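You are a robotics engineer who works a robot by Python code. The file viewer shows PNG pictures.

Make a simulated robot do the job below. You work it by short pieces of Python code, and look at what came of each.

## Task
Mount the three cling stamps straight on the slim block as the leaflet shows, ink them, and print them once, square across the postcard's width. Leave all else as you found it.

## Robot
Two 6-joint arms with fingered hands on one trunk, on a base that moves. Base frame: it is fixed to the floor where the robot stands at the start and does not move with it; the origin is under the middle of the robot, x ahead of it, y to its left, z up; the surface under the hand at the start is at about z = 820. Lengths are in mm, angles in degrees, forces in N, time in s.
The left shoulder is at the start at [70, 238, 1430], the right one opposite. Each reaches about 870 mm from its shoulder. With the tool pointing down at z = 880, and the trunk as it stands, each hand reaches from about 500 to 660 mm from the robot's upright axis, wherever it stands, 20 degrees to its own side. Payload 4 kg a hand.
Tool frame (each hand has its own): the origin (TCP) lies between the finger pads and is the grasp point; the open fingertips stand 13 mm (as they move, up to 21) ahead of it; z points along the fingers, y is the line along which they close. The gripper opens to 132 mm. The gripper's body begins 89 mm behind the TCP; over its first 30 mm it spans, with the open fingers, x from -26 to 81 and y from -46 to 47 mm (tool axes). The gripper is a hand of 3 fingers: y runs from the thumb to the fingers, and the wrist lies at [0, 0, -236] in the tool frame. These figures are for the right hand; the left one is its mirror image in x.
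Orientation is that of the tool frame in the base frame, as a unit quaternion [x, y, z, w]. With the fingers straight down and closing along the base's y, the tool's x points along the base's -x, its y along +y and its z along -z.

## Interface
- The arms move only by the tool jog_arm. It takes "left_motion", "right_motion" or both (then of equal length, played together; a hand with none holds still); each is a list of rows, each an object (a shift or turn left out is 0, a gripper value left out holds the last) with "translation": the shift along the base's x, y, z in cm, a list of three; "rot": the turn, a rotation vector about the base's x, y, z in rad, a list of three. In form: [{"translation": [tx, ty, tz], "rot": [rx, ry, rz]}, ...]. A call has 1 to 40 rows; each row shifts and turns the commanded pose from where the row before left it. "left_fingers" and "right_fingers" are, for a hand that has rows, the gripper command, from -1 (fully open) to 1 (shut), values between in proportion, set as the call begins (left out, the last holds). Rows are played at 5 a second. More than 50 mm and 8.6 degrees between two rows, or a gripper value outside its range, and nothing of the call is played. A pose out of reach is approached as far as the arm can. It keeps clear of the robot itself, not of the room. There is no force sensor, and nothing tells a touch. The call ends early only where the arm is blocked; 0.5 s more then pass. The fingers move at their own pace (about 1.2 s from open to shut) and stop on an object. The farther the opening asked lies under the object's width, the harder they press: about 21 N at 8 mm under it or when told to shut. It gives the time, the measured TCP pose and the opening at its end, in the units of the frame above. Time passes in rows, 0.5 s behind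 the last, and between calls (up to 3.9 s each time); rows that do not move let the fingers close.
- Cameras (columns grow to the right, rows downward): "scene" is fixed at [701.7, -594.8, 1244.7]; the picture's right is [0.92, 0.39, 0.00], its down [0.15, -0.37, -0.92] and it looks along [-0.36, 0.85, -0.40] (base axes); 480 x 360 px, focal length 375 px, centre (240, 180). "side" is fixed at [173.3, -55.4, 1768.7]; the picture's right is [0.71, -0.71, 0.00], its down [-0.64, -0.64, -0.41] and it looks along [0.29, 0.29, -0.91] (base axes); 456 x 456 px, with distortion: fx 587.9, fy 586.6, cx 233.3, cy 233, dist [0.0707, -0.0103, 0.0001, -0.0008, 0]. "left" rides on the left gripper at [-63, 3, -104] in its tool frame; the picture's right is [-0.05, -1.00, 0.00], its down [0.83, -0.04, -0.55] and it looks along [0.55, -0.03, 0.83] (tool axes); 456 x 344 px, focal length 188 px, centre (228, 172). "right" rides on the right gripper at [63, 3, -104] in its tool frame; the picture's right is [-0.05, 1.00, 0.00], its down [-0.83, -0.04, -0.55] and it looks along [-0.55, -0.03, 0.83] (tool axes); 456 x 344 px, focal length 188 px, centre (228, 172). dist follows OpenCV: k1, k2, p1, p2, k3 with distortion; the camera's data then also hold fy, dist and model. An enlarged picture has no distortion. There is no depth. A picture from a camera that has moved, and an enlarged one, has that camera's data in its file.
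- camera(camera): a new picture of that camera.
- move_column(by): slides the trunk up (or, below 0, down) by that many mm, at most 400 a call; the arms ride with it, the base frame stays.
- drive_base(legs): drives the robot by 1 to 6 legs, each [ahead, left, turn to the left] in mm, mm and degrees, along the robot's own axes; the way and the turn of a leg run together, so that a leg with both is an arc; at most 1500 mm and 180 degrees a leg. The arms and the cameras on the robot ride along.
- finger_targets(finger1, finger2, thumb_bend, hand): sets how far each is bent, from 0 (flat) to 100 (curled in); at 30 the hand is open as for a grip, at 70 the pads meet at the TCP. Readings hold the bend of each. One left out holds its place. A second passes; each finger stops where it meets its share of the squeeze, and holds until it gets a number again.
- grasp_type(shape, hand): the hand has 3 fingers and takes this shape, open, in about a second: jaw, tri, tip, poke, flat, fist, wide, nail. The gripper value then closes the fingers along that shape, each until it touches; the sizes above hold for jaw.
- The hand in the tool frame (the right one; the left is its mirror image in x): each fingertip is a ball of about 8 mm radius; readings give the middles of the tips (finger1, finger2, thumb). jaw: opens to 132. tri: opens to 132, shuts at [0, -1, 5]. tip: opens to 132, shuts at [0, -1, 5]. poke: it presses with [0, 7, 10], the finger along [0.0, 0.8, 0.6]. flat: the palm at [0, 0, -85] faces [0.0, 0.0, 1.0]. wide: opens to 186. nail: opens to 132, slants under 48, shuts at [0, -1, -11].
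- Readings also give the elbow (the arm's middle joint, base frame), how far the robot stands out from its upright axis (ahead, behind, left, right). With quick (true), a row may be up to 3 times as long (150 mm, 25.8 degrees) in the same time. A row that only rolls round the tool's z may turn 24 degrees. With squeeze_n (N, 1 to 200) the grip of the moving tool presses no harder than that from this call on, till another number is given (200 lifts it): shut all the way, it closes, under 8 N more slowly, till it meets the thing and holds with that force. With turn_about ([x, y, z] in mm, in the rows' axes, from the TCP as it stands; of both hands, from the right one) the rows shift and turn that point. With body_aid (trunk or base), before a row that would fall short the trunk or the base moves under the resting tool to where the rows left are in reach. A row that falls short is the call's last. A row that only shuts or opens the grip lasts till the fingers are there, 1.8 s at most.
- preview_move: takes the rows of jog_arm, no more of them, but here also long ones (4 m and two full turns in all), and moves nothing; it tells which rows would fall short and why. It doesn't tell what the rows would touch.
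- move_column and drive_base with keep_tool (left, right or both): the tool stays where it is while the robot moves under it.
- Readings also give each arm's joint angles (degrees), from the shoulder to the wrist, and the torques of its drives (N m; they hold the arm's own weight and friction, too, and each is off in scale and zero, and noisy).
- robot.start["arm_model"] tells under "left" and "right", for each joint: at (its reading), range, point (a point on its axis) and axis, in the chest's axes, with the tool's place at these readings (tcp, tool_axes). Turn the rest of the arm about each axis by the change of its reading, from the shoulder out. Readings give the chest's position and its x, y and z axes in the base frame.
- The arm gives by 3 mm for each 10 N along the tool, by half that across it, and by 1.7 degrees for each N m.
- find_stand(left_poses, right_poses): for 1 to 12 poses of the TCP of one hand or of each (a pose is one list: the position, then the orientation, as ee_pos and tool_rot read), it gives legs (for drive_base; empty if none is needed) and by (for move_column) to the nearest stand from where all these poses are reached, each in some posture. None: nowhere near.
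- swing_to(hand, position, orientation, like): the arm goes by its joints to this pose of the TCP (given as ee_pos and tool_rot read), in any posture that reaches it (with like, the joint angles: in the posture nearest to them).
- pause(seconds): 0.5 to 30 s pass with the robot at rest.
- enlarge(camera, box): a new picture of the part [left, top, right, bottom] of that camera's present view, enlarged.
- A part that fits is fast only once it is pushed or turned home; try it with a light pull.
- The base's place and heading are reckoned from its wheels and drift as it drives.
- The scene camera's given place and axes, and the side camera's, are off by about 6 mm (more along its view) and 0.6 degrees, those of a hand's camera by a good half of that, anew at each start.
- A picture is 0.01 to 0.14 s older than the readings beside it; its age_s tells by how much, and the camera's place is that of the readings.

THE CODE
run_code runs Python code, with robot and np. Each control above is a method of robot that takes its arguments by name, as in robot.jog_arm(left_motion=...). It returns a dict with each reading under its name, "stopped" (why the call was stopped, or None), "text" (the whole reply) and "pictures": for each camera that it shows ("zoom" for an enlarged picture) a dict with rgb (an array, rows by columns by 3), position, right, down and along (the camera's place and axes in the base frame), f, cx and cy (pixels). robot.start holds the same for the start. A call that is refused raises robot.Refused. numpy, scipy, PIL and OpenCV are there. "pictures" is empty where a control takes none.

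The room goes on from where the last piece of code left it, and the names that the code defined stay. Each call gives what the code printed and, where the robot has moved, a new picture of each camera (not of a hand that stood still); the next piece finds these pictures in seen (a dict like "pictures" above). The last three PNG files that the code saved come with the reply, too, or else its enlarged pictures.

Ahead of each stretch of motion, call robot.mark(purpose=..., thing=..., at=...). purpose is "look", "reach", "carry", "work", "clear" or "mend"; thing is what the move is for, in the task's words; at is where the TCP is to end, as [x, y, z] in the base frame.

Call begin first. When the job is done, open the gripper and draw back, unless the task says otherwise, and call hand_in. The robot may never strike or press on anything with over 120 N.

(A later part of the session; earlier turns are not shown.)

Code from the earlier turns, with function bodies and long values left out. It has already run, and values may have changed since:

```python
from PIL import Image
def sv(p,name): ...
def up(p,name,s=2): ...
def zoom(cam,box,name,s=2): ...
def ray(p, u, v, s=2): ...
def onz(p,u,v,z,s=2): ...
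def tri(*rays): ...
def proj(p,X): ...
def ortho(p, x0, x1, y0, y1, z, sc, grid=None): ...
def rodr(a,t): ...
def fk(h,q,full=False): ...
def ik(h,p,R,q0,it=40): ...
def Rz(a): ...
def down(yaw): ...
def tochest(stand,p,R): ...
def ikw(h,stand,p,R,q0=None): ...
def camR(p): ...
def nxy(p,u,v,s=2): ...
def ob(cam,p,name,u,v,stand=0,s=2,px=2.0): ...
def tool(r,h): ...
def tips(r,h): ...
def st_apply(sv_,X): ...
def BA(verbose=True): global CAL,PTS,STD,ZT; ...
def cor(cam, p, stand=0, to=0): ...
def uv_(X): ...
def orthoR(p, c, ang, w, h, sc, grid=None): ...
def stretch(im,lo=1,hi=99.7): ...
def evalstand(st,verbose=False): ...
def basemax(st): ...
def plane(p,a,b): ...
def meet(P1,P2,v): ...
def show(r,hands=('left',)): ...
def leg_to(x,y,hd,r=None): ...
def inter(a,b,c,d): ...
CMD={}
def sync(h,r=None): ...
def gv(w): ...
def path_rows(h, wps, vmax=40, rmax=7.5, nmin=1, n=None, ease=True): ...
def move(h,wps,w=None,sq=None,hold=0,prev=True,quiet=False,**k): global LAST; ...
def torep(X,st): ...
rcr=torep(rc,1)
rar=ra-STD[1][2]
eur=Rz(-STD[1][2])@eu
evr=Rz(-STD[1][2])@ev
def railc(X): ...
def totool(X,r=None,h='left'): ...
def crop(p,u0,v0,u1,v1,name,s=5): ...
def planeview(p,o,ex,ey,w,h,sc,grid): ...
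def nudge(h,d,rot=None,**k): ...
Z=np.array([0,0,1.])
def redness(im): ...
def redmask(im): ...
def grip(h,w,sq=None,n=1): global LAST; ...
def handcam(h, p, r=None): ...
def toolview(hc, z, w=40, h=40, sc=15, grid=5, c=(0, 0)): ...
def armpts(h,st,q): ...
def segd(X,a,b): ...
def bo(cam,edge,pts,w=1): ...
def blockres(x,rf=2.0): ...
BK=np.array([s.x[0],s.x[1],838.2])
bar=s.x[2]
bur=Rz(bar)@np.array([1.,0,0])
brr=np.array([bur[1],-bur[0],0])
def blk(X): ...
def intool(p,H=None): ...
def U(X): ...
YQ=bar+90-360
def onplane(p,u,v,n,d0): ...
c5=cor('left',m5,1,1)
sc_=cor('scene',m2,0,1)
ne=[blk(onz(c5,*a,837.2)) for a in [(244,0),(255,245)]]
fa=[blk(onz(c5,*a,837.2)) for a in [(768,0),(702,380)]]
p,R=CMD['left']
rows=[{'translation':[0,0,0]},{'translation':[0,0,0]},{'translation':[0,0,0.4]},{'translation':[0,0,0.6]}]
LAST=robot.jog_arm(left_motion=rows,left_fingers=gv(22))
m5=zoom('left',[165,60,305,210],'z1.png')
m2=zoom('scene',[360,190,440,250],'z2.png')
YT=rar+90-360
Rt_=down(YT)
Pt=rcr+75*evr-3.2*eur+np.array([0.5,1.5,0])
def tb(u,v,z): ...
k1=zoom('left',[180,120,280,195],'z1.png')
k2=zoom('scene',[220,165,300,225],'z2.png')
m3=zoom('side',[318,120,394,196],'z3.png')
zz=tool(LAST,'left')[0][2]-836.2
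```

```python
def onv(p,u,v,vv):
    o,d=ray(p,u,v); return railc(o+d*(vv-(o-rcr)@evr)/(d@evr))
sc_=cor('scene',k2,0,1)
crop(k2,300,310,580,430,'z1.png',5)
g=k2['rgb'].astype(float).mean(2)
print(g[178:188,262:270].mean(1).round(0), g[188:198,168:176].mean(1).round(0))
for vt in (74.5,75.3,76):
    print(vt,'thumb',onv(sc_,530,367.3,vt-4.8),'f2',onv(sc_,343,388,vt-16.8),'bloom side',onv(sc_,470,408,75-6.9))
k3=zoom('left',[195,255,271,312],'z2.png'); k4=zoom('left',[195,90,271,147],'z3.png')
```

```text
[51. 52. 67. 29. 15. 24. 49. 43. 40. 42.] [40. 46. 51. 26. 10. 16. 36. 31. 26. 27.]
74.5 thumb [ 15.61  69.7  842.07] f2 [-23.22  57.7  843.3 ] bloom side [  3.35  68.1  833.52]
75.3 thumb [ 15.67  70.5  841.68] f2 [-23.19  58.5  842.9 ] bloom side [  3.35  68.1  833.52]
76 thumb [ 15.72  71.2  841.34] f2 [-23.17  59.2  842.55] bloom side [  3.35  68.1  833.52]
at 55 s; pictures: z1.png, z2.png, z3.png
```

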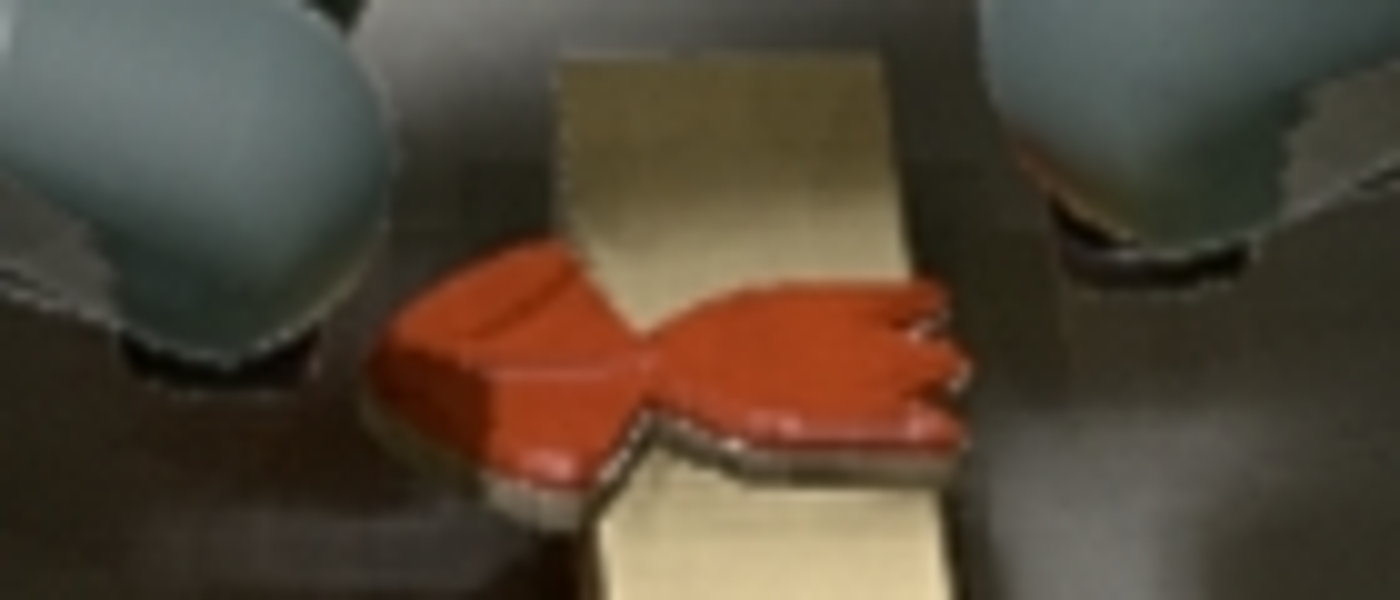

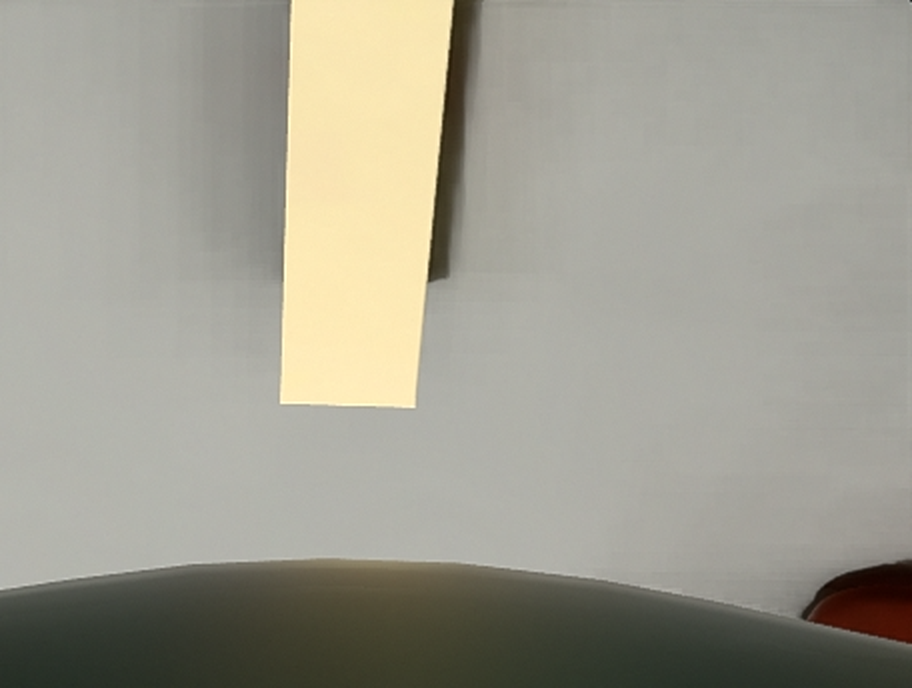

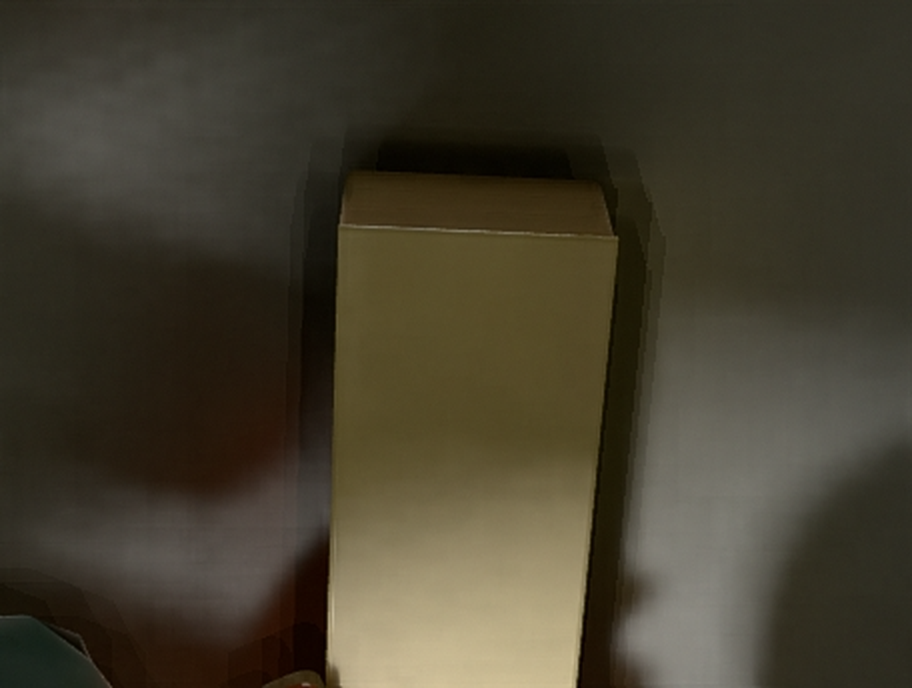

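```python
robot.mark(purpose='reach',thing='tulip stamp',at=[420,200,828.6])
nudge('left',1.5*eur-0.2*evr-8.9*Z,rot=-1.2*evr+0.4*Z,vmax=3)
k1=zoom('left',[180,120,280,195],'z1.png')
k2=zoom('scene',[220,165,300,225],'z2.png'); crop(k2,300,330,580,450,'z2.png',5)
Image.fromarray(np.hstack([toolview(intool(k1),-6.8,50,50,12),toolview(intool(k1),-4,50,50,12)])).save('z1.png')
g=k2['rgb'].astype(float).mean(2)
print(g[196:208,264:272].mean(1).round(0), g[208:220,172:180].mean(1).round(0))
```

```text
t 57.0 stopped None base [90.0, -58.8, -20.5] chest [93.9, -60.8, 1380.1]
left [420.1 200.1 830.9] z-axis [0.0122, 0.0111, -0.9999] yaw 113.00 w 23.7 nail [68.0, 68.0, 52.0] tips [[-12.2, 20.1, -11.9], [11.8, 19.7, -10.4], [-0.8, -20.7, -12.6]]
   q [-41.5, 39.9, 0.0, 121.4, 28.9, -74.3, -116.2] tq [-0.46, 4.54, -0.21, 6.35, -0.03, 0.08, -0.11]
   meas-cmd [-0.42 -0.51  2.8 ] [ 0.17  0.41 -0.28] rows 6
[48. 48. 47. 22. 15. 23. 55. 72. 67. 64. 62. 60.] [40. 45. 43. 36. 16. 10. 19. 47. 36. 29. 23. 22.]
at 57 s; pictures: scene, left, side, z2.png, z1.png
```

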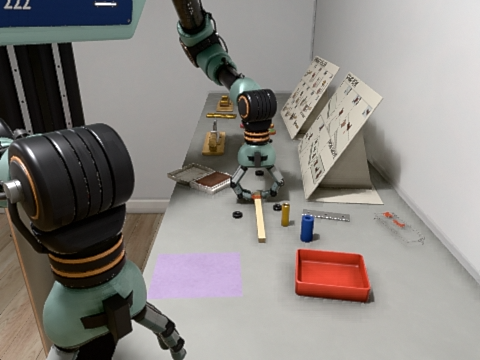

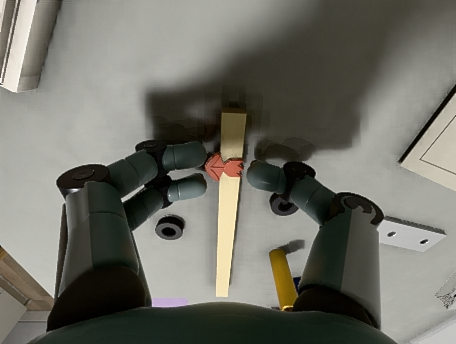

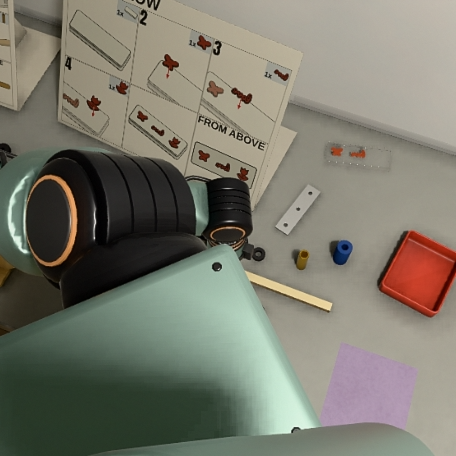

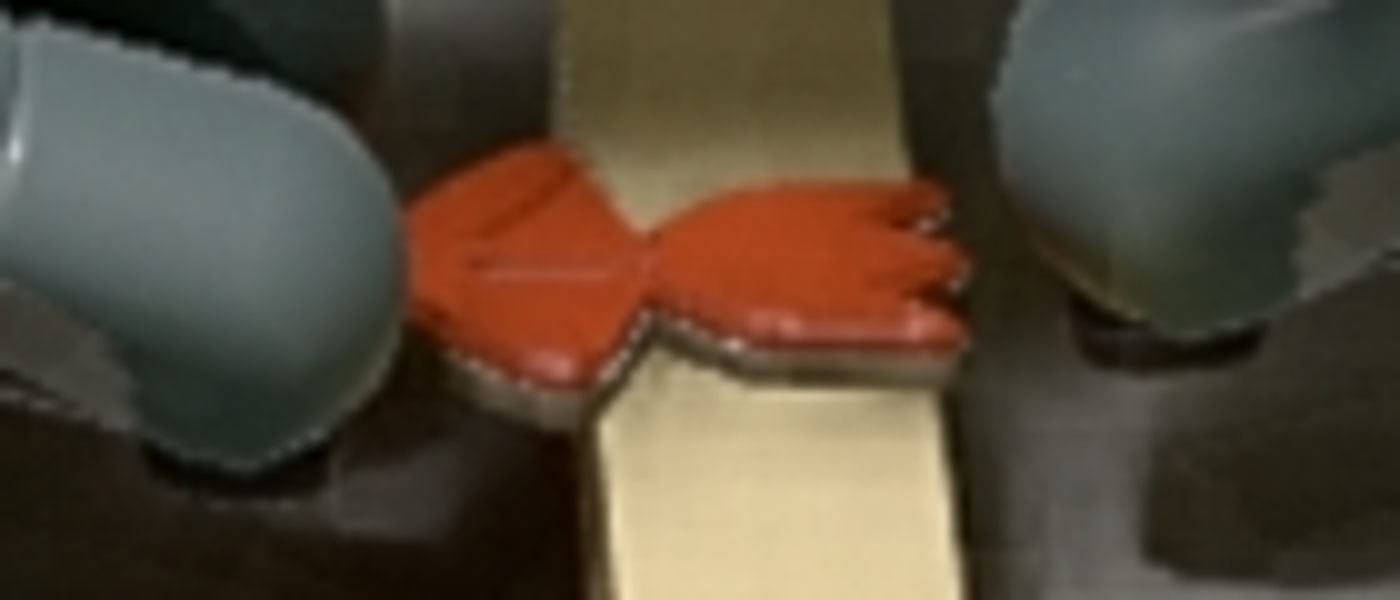

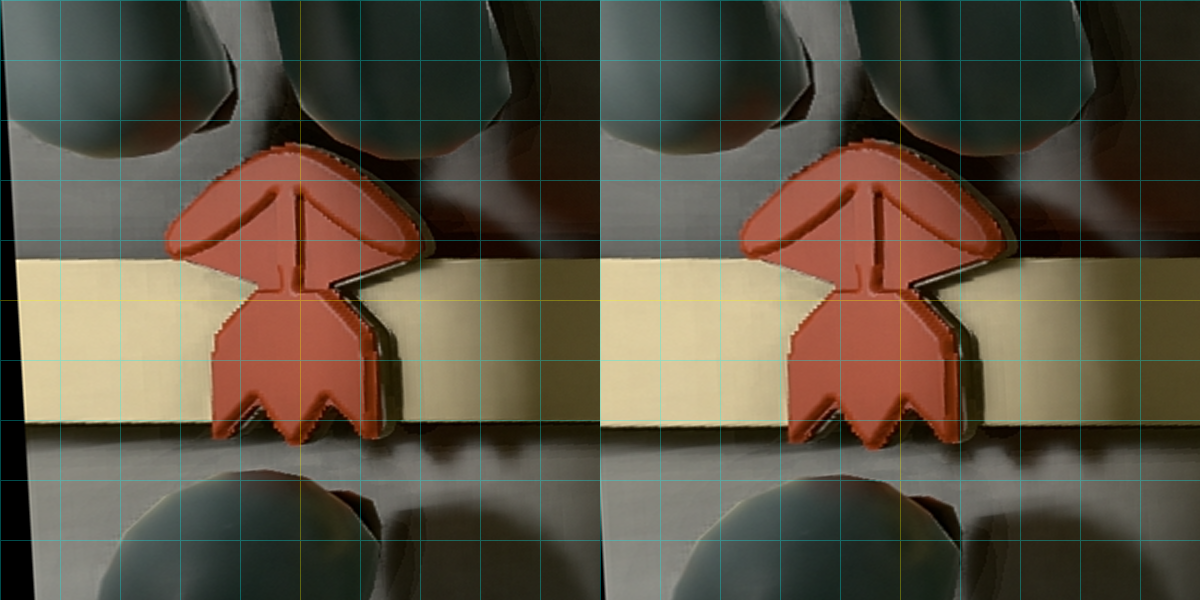

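```python
sc_=cor('scene',k2,0,1)
for vt in (75,75.6,76.2):
    print(vt,'thumb',onv(sc_,534,403.7,vt-4.8),'f2',onv(sc_,348,429.5,vt-16.6))
k3=zoom('left',[195,260,271,317],'z2.png'); k4=zoom('left',[195,90,271,147],'z3.png')
```

```text
75 thumb [ 16.7   70.2  833.45] f2 [-22.08  58.4  833.49]
75.6 thumb [ 16.75  70.8  833.15] f2 [-22.06  59.   833.19]
76.2 thumb [ 16.79  71.4  832.85] f2 [-22.04  59.6  832.89]
at 57 s; pictures: z2.png, z3.png
```

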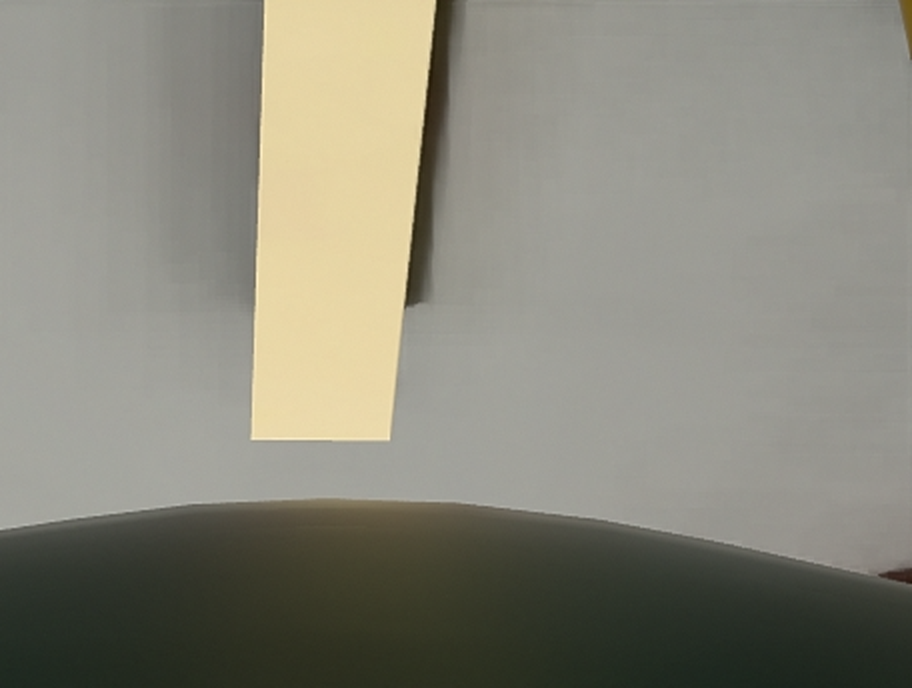

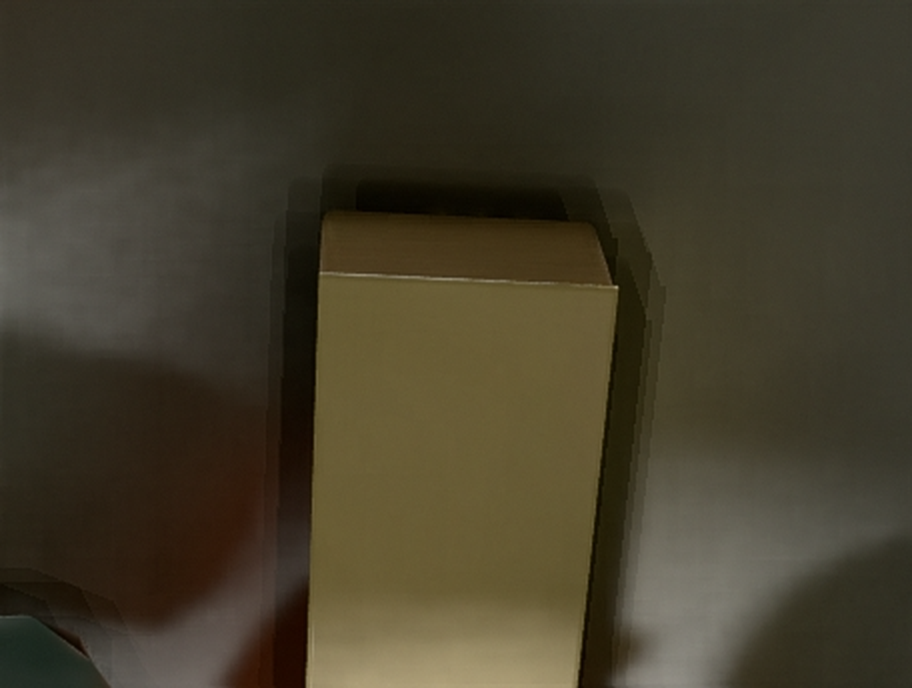

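```python
grip('left',0,sq=5,n=4)
k1=zoom('left',[180,120,280,195],'z1.png')
k2=zoom('scene',[220,165,300,225],'z2.png'); crop(k2,300,330,580,450,'z2.png',5)
Image.fromarray(np.hstack([toolview(intool(k1),-6.8,50,50,12),toolview(intool(k1),-4,50,50,12)])).save('z1.png')
```

```text
t 58.5 stopped None base [90.0, -58.8, -20.5] chest [93.9, -60.8, 1380.1]
left [420.1 199.9 831. ] z-axis [0.0122, 0.0111, -0.9999] yaw 113.00 w 15.4 nail [72.0, 71.0, 54.0] tips [[-12.4, 13.7, -10.5], [12.1, 16.6, -11.6], [0.0, -17.4, -12.2]]
   q [-41.5, 39.9, 0.0, 121.4, 28.9, -74.2, -116.2] tq [-1.03, 4.82, -0.38, 6.67, -0.02, -0.05, -0.03]
   meas-cmd [-0.42 -0.71  2.9 ]
at 59 s; pictures: scene, left, side, z2.png, z1.png
```

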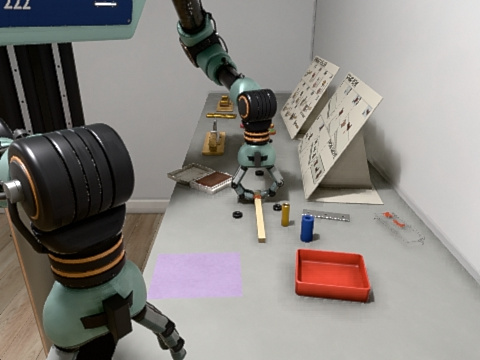

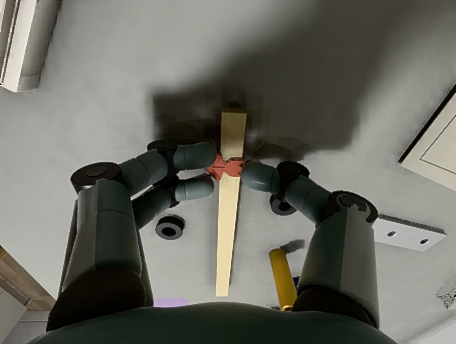

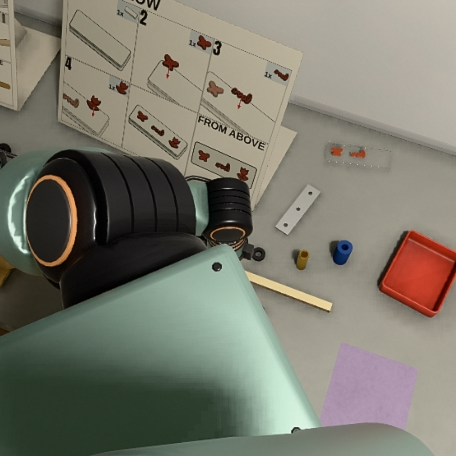

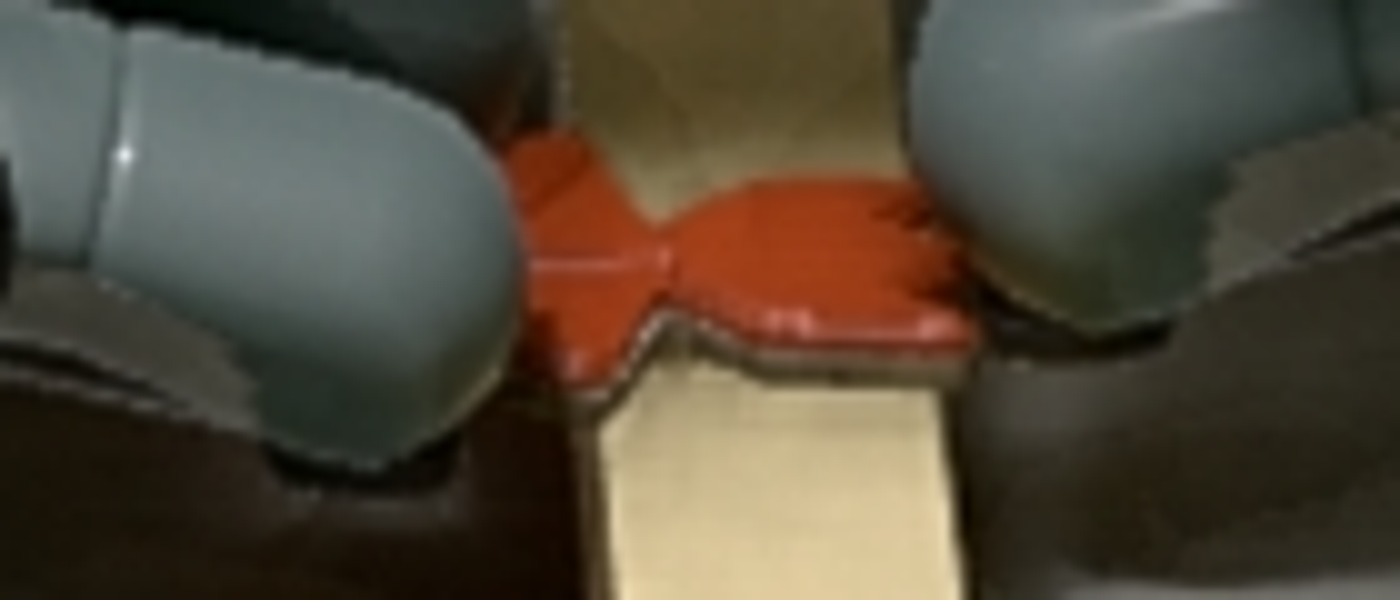

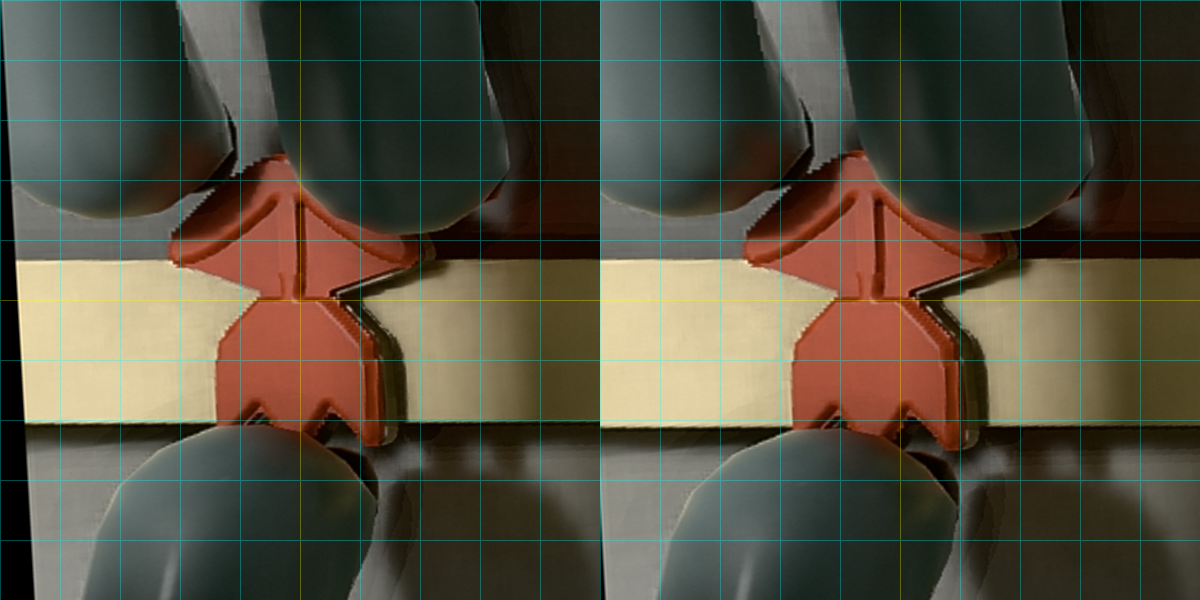

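```python
robot.mark(purpose='carry',thing='tulip stamp',at=[420,200,839])
nudge('left',9*Z,vmax=3)
k1=zoom('left',[180,120,280,195],'z1.png')
k2=zoom('scene',[220,165,300,225],'z2.png'); crop(k2,300,300,580,420,'z2.png',5)
Image.fromarray(np.hstack([toolview(intool(k1),-6.8,50,50,12),toolview(intool(k1),-4,50,50,12)])).save('z1.png')
```

```text
t 59.7 stopped None base [90.0, -58.8, -20.5] chest [93.9, -60.8, 1380.1]
left [418.8 198.9 838.4] z-axis [0.0138, 0.01, -0.9999] yaw 113.00 w 15.4 nail [72.0, 71.0, 54.0] tips [[-12.4, 13.7, -10.5], [12.1, 16.6, -11.6], [0.0, -17.4, -12.2]]
   q [-42.5, 42.3, 0.0, 123.2, 30.0, -74.2, -114.1] tq [-1.28, 5.38, -0.36, 6.74, 0.06, -0.12, 0.0]
   meas-cmd [-1.72 -1.71  1.3 ] [ 0.11  0.31 -0.28] rows 5
at 60 s; pictures: scene, left, side, z2.png, z1.png
```

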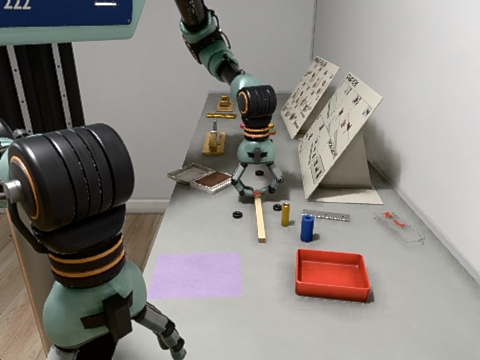

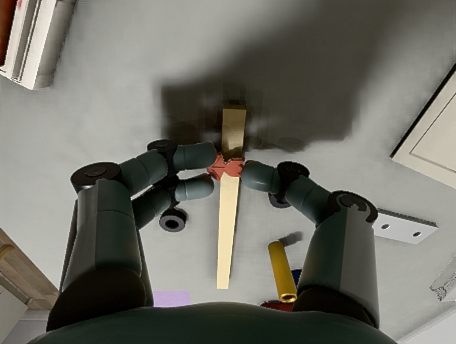

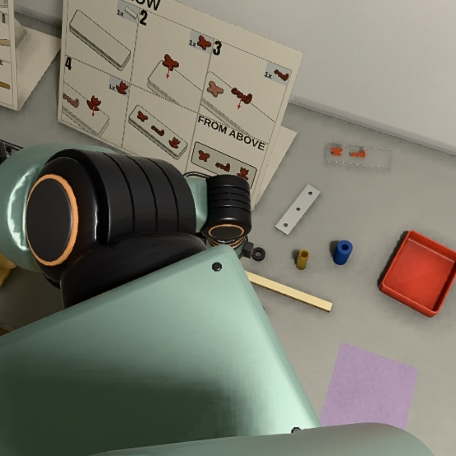

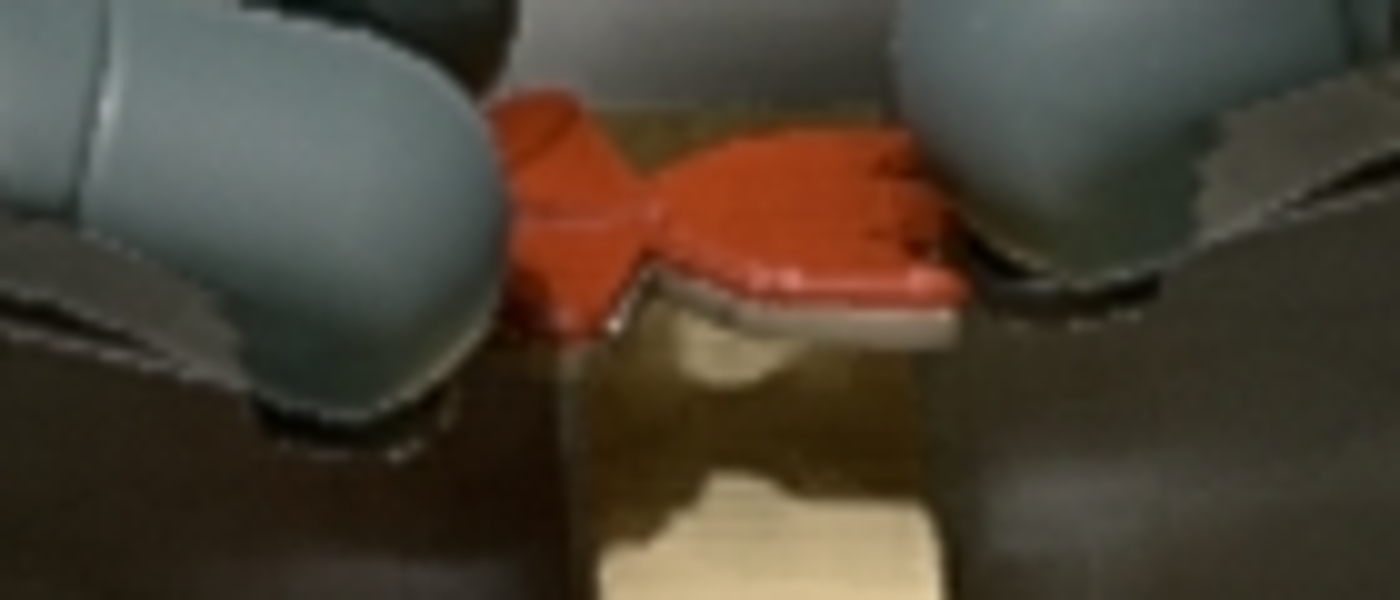

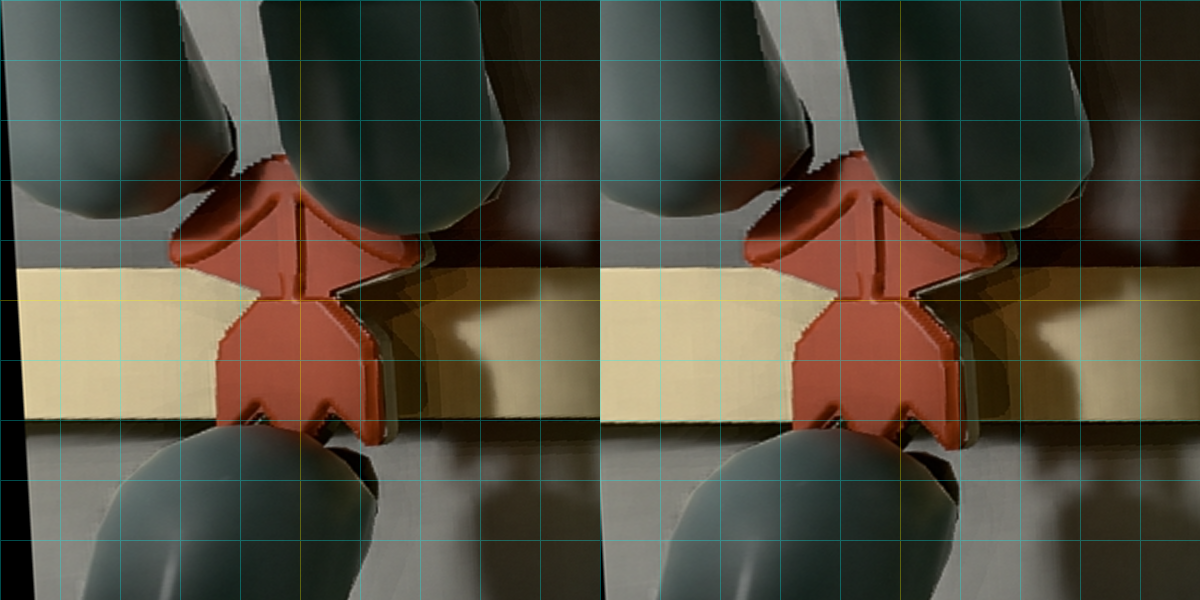

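```python
Rq=rodr(brr,np.radians(7))@down(YQ+0.3)
Pq=BK+38.6*brr+0.5*bur-Rq@np.array([0.2,-0.2,-4])+np.array([0.5,1.5,0]); Pq[2]=844
print(Pq,uv_(Pq))
p,R=CMD['left']
robot.mark(purpose='carry',thing='tulip stamp',at=[float(x) for x in Pq])
move('left',[(p+[1,-1,25],R),(tb(490,-10,886),R),(tb(595,-112,890),rodr(brr,np.radians(3))@down(-240)),(Pq-22*bur+20*Z,Rq),(Pq,Rq)],vmax=22)
m5=zoom('left',[165,40,305,210],'z1.png'); m2=zoom('scene',[375,190,455,250],'z2.png')
zz=tool(LAST,'left')[0][2]
c5=cor('left',m5,1,1)
Image.fromarray(np.vstack([orthoR(c5,BK+2.9*Z,bar,130,56,8,5),orthoR(c5,BK+(zz+6.8-838.2)*Z,bar,130,56,8,5)])).save('z3.png')
```

```text
[773.9  157.58 844.  ] [ 774.22 -155.98  844.  ]
t 64.3 stopped None base [90.0, -58.8, -20.5] chest [97.3, -60.8, 1378.4]
left [773.6 155.4 846. ] z-axis [0.0955, 0.0752, -0.9926] yaw 127.02 w 14.1 nail [72.0, 71.0, 55.0] tips [[-12.4, 13.7, -10.5], [11.7, 15.6, -11.5], [-0.3, -17.5, -10.4]]
   q [28.3, 19.9, 0.0, 56.9, 12.3, -81.9, -133.0] tq [16.21, 5.39, -0.3, 8.15, -0.04, 0.08, -0.03]
   meas-cmd [-0.3  -2.18  2.  ] [ 0.13  0.13 -0.29] rows 21
at 64 s; pictures: scene, left, side, z1.png, z2.png, z3.png
```

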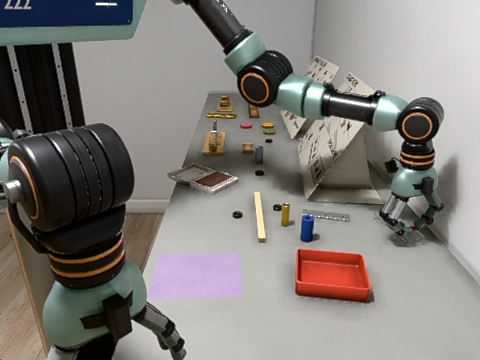

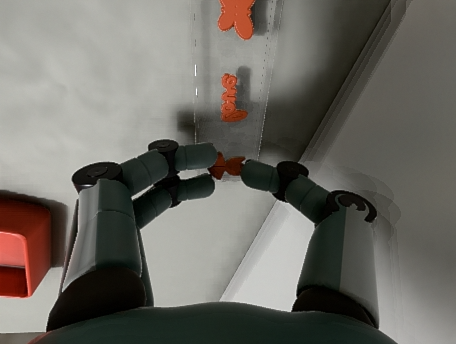

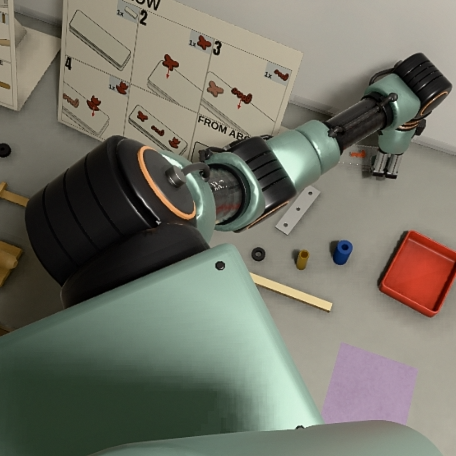

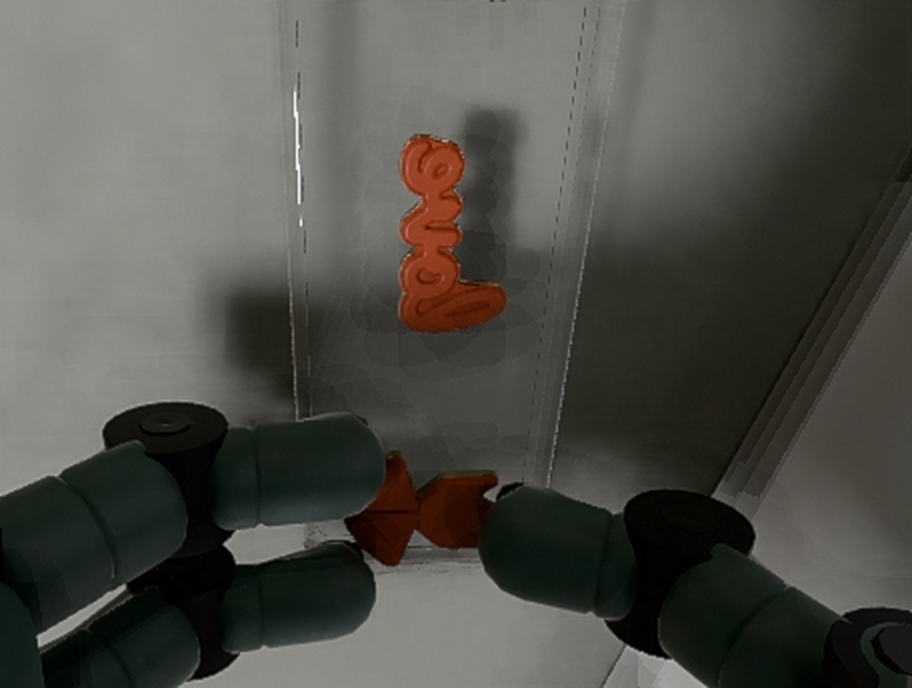

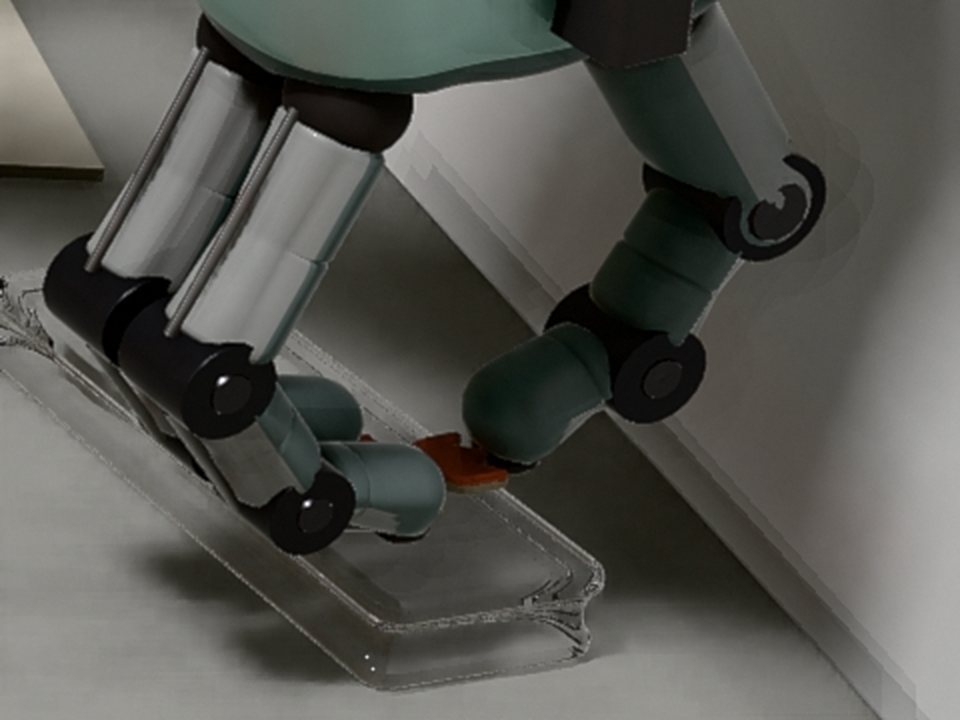

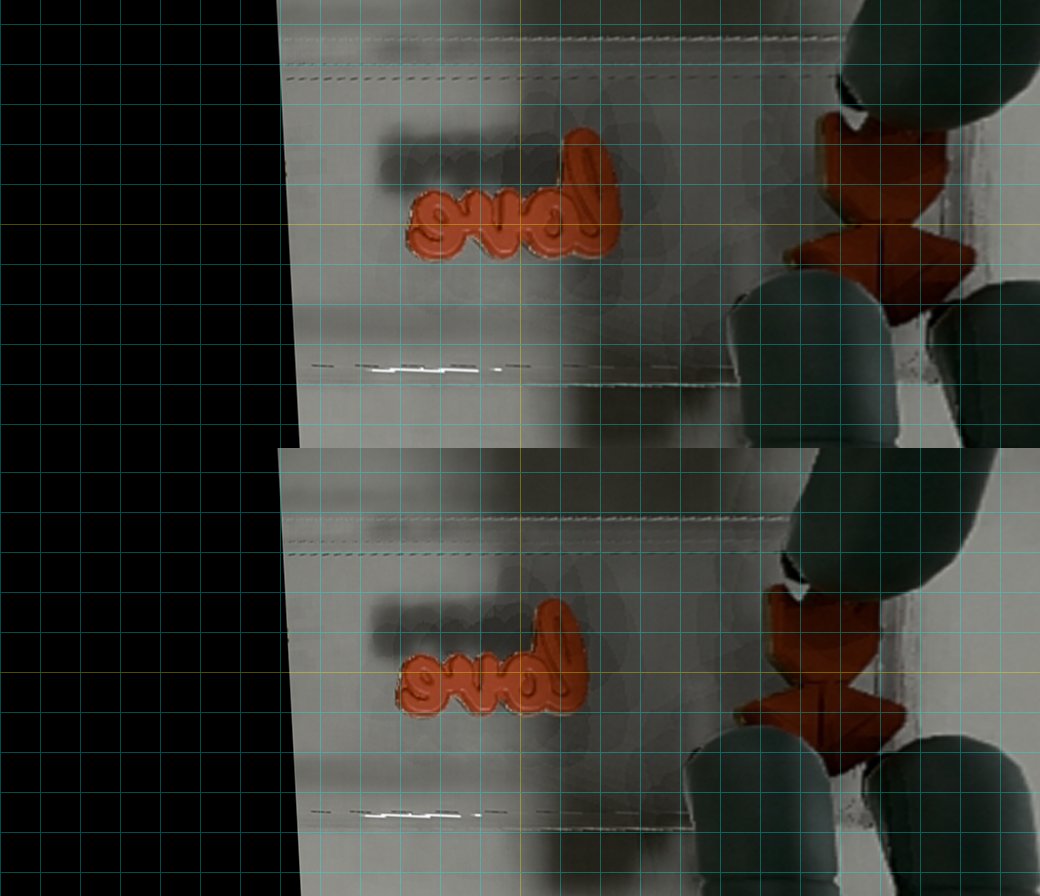

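```python
k1b=zoom('left',[180,120,280,195],'z1.png')
Image.fromarray(np.clip(np.hstack([toolview(intool(k1),-6.8,50,50,12),toolview(intool(k1b),-6.8,50,50,12)*1.6]),0,255).astype(np.uint8)).save('z1.png')
crop(m2,330,390,630,570,'z2.png',4)
sc_=cor('scene',m2,0,1); pT,RT=tool(LAST,'left'); pT=pT-0.5*brr-1.8*bur
# thumb knuckle centre, on its near face
o,d=ray(sc_,778,210); n=RT[:,0]; X=o+d*(((pT+11*n)-o)@n)/(d@n); print('knuckle',RT.T@(X-pT),'U',U(X),'wall',372.3)
```

```text
knuckle [ 11.   -53.29 -47.45] U 353.5936201118857 wall 372.3
at 64 s; pictures: z1.png, z2.png
```

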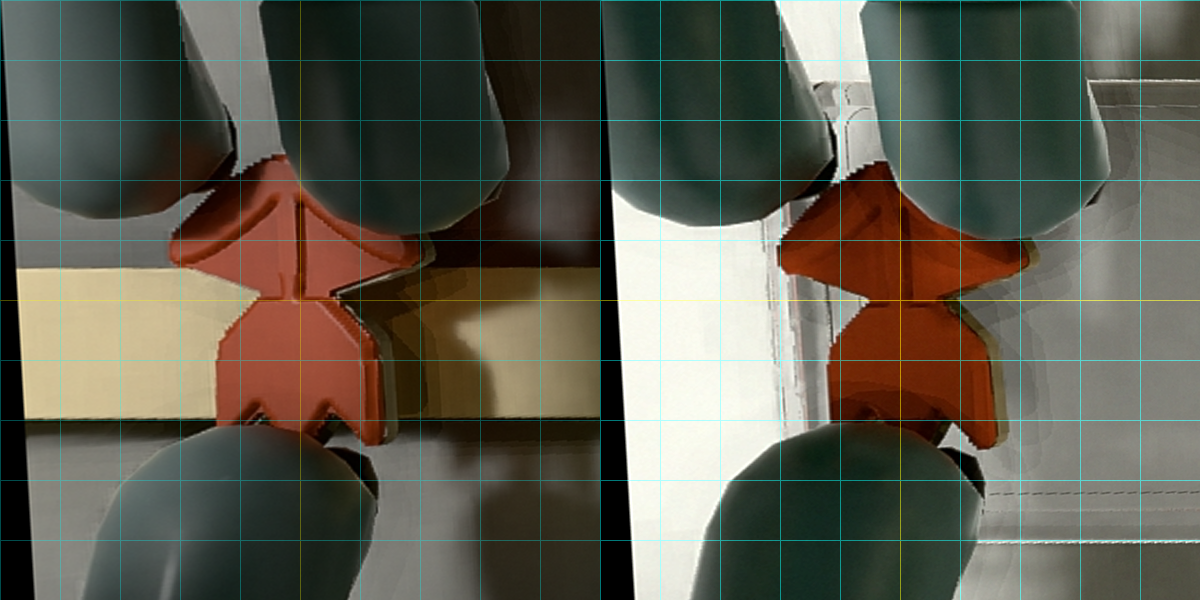

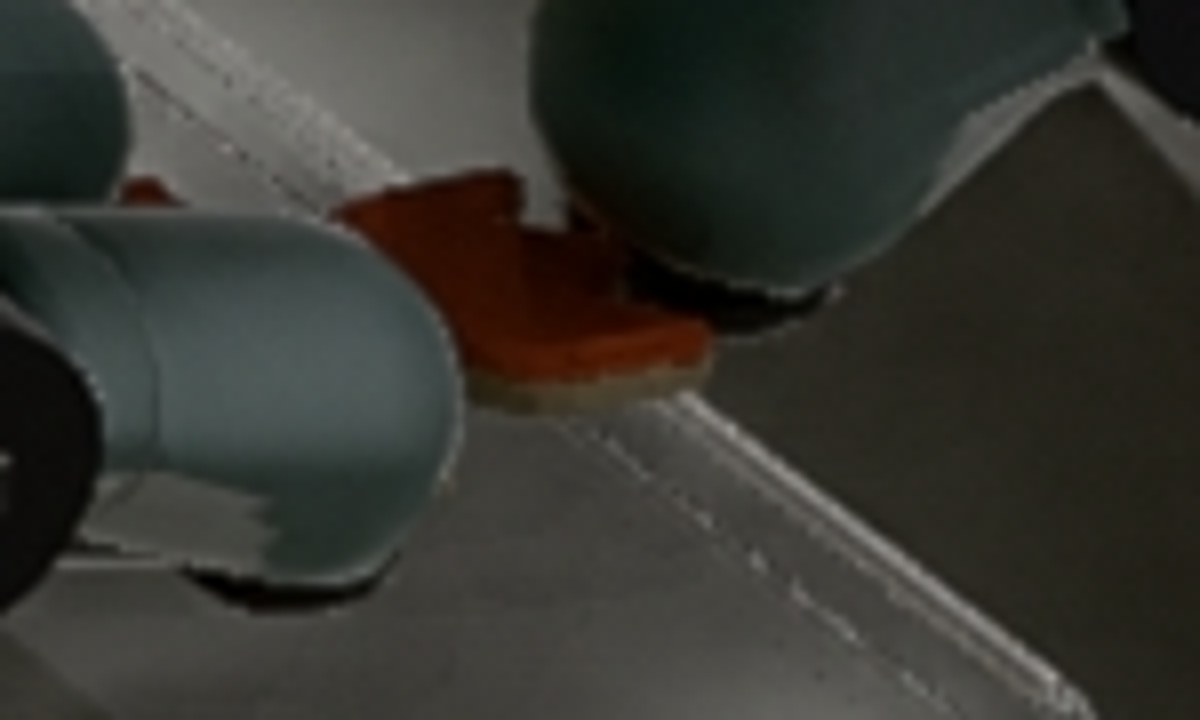

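```python
p,R=CMD['left']; d=3.0*bur+0.9*brr
robot.mark(purpose='carry',thing='tulip stamp',at=[776,157,836.3])
move('left',[(p+d-5*Z,R),(p+d-9.8*Z,R)],vmax=4)
m5=zoom('left',[165,40,305,210],'z1.png'); m2=zoom('scene',[375,190,455,250],'z2.png')
zz=tool(LAST,'left')[0][2]
c5=cor('left',m5,1,1)
Image.fromarray(np.vstack([orthoR(c5,BK+20*brr+2.9*Z,bar,90,56,10,5),orthoR(c5,BK+20*brr+(zz+6.8-838.2)*Z,bar,90,56,10,5)])).save('z3.png')
```

```text
t 65.6 stopped None base [90.0, -58.8, -20.5] chest [96.8, -61.1, 1378.5]
left [775.3 157.9 836.3] z-axis [0.0955, 0.0752, -0.9926] yaw 127.02 w 14.1 nail [72.0, 71.0, 55.0] tips [[-12.4, 13.7, -10.5], [11.7, 15.6, -11.5], [-0.3, -17.5, -10.4]]
   q [29.5, 19.7, 0.0, 53.3, 12.0, -79.5, -133.7] tq [16.01, 4.74, -0.25, 6.31, -0.28, 0.26, -0.14]
   meas-cmd [-1.54 -0.77  2.1 ] [ 0.13  0.13 -0.29] rows 5
at 66 s; pictures: scene, left, side, z1.png, z2.png, z3.png
```

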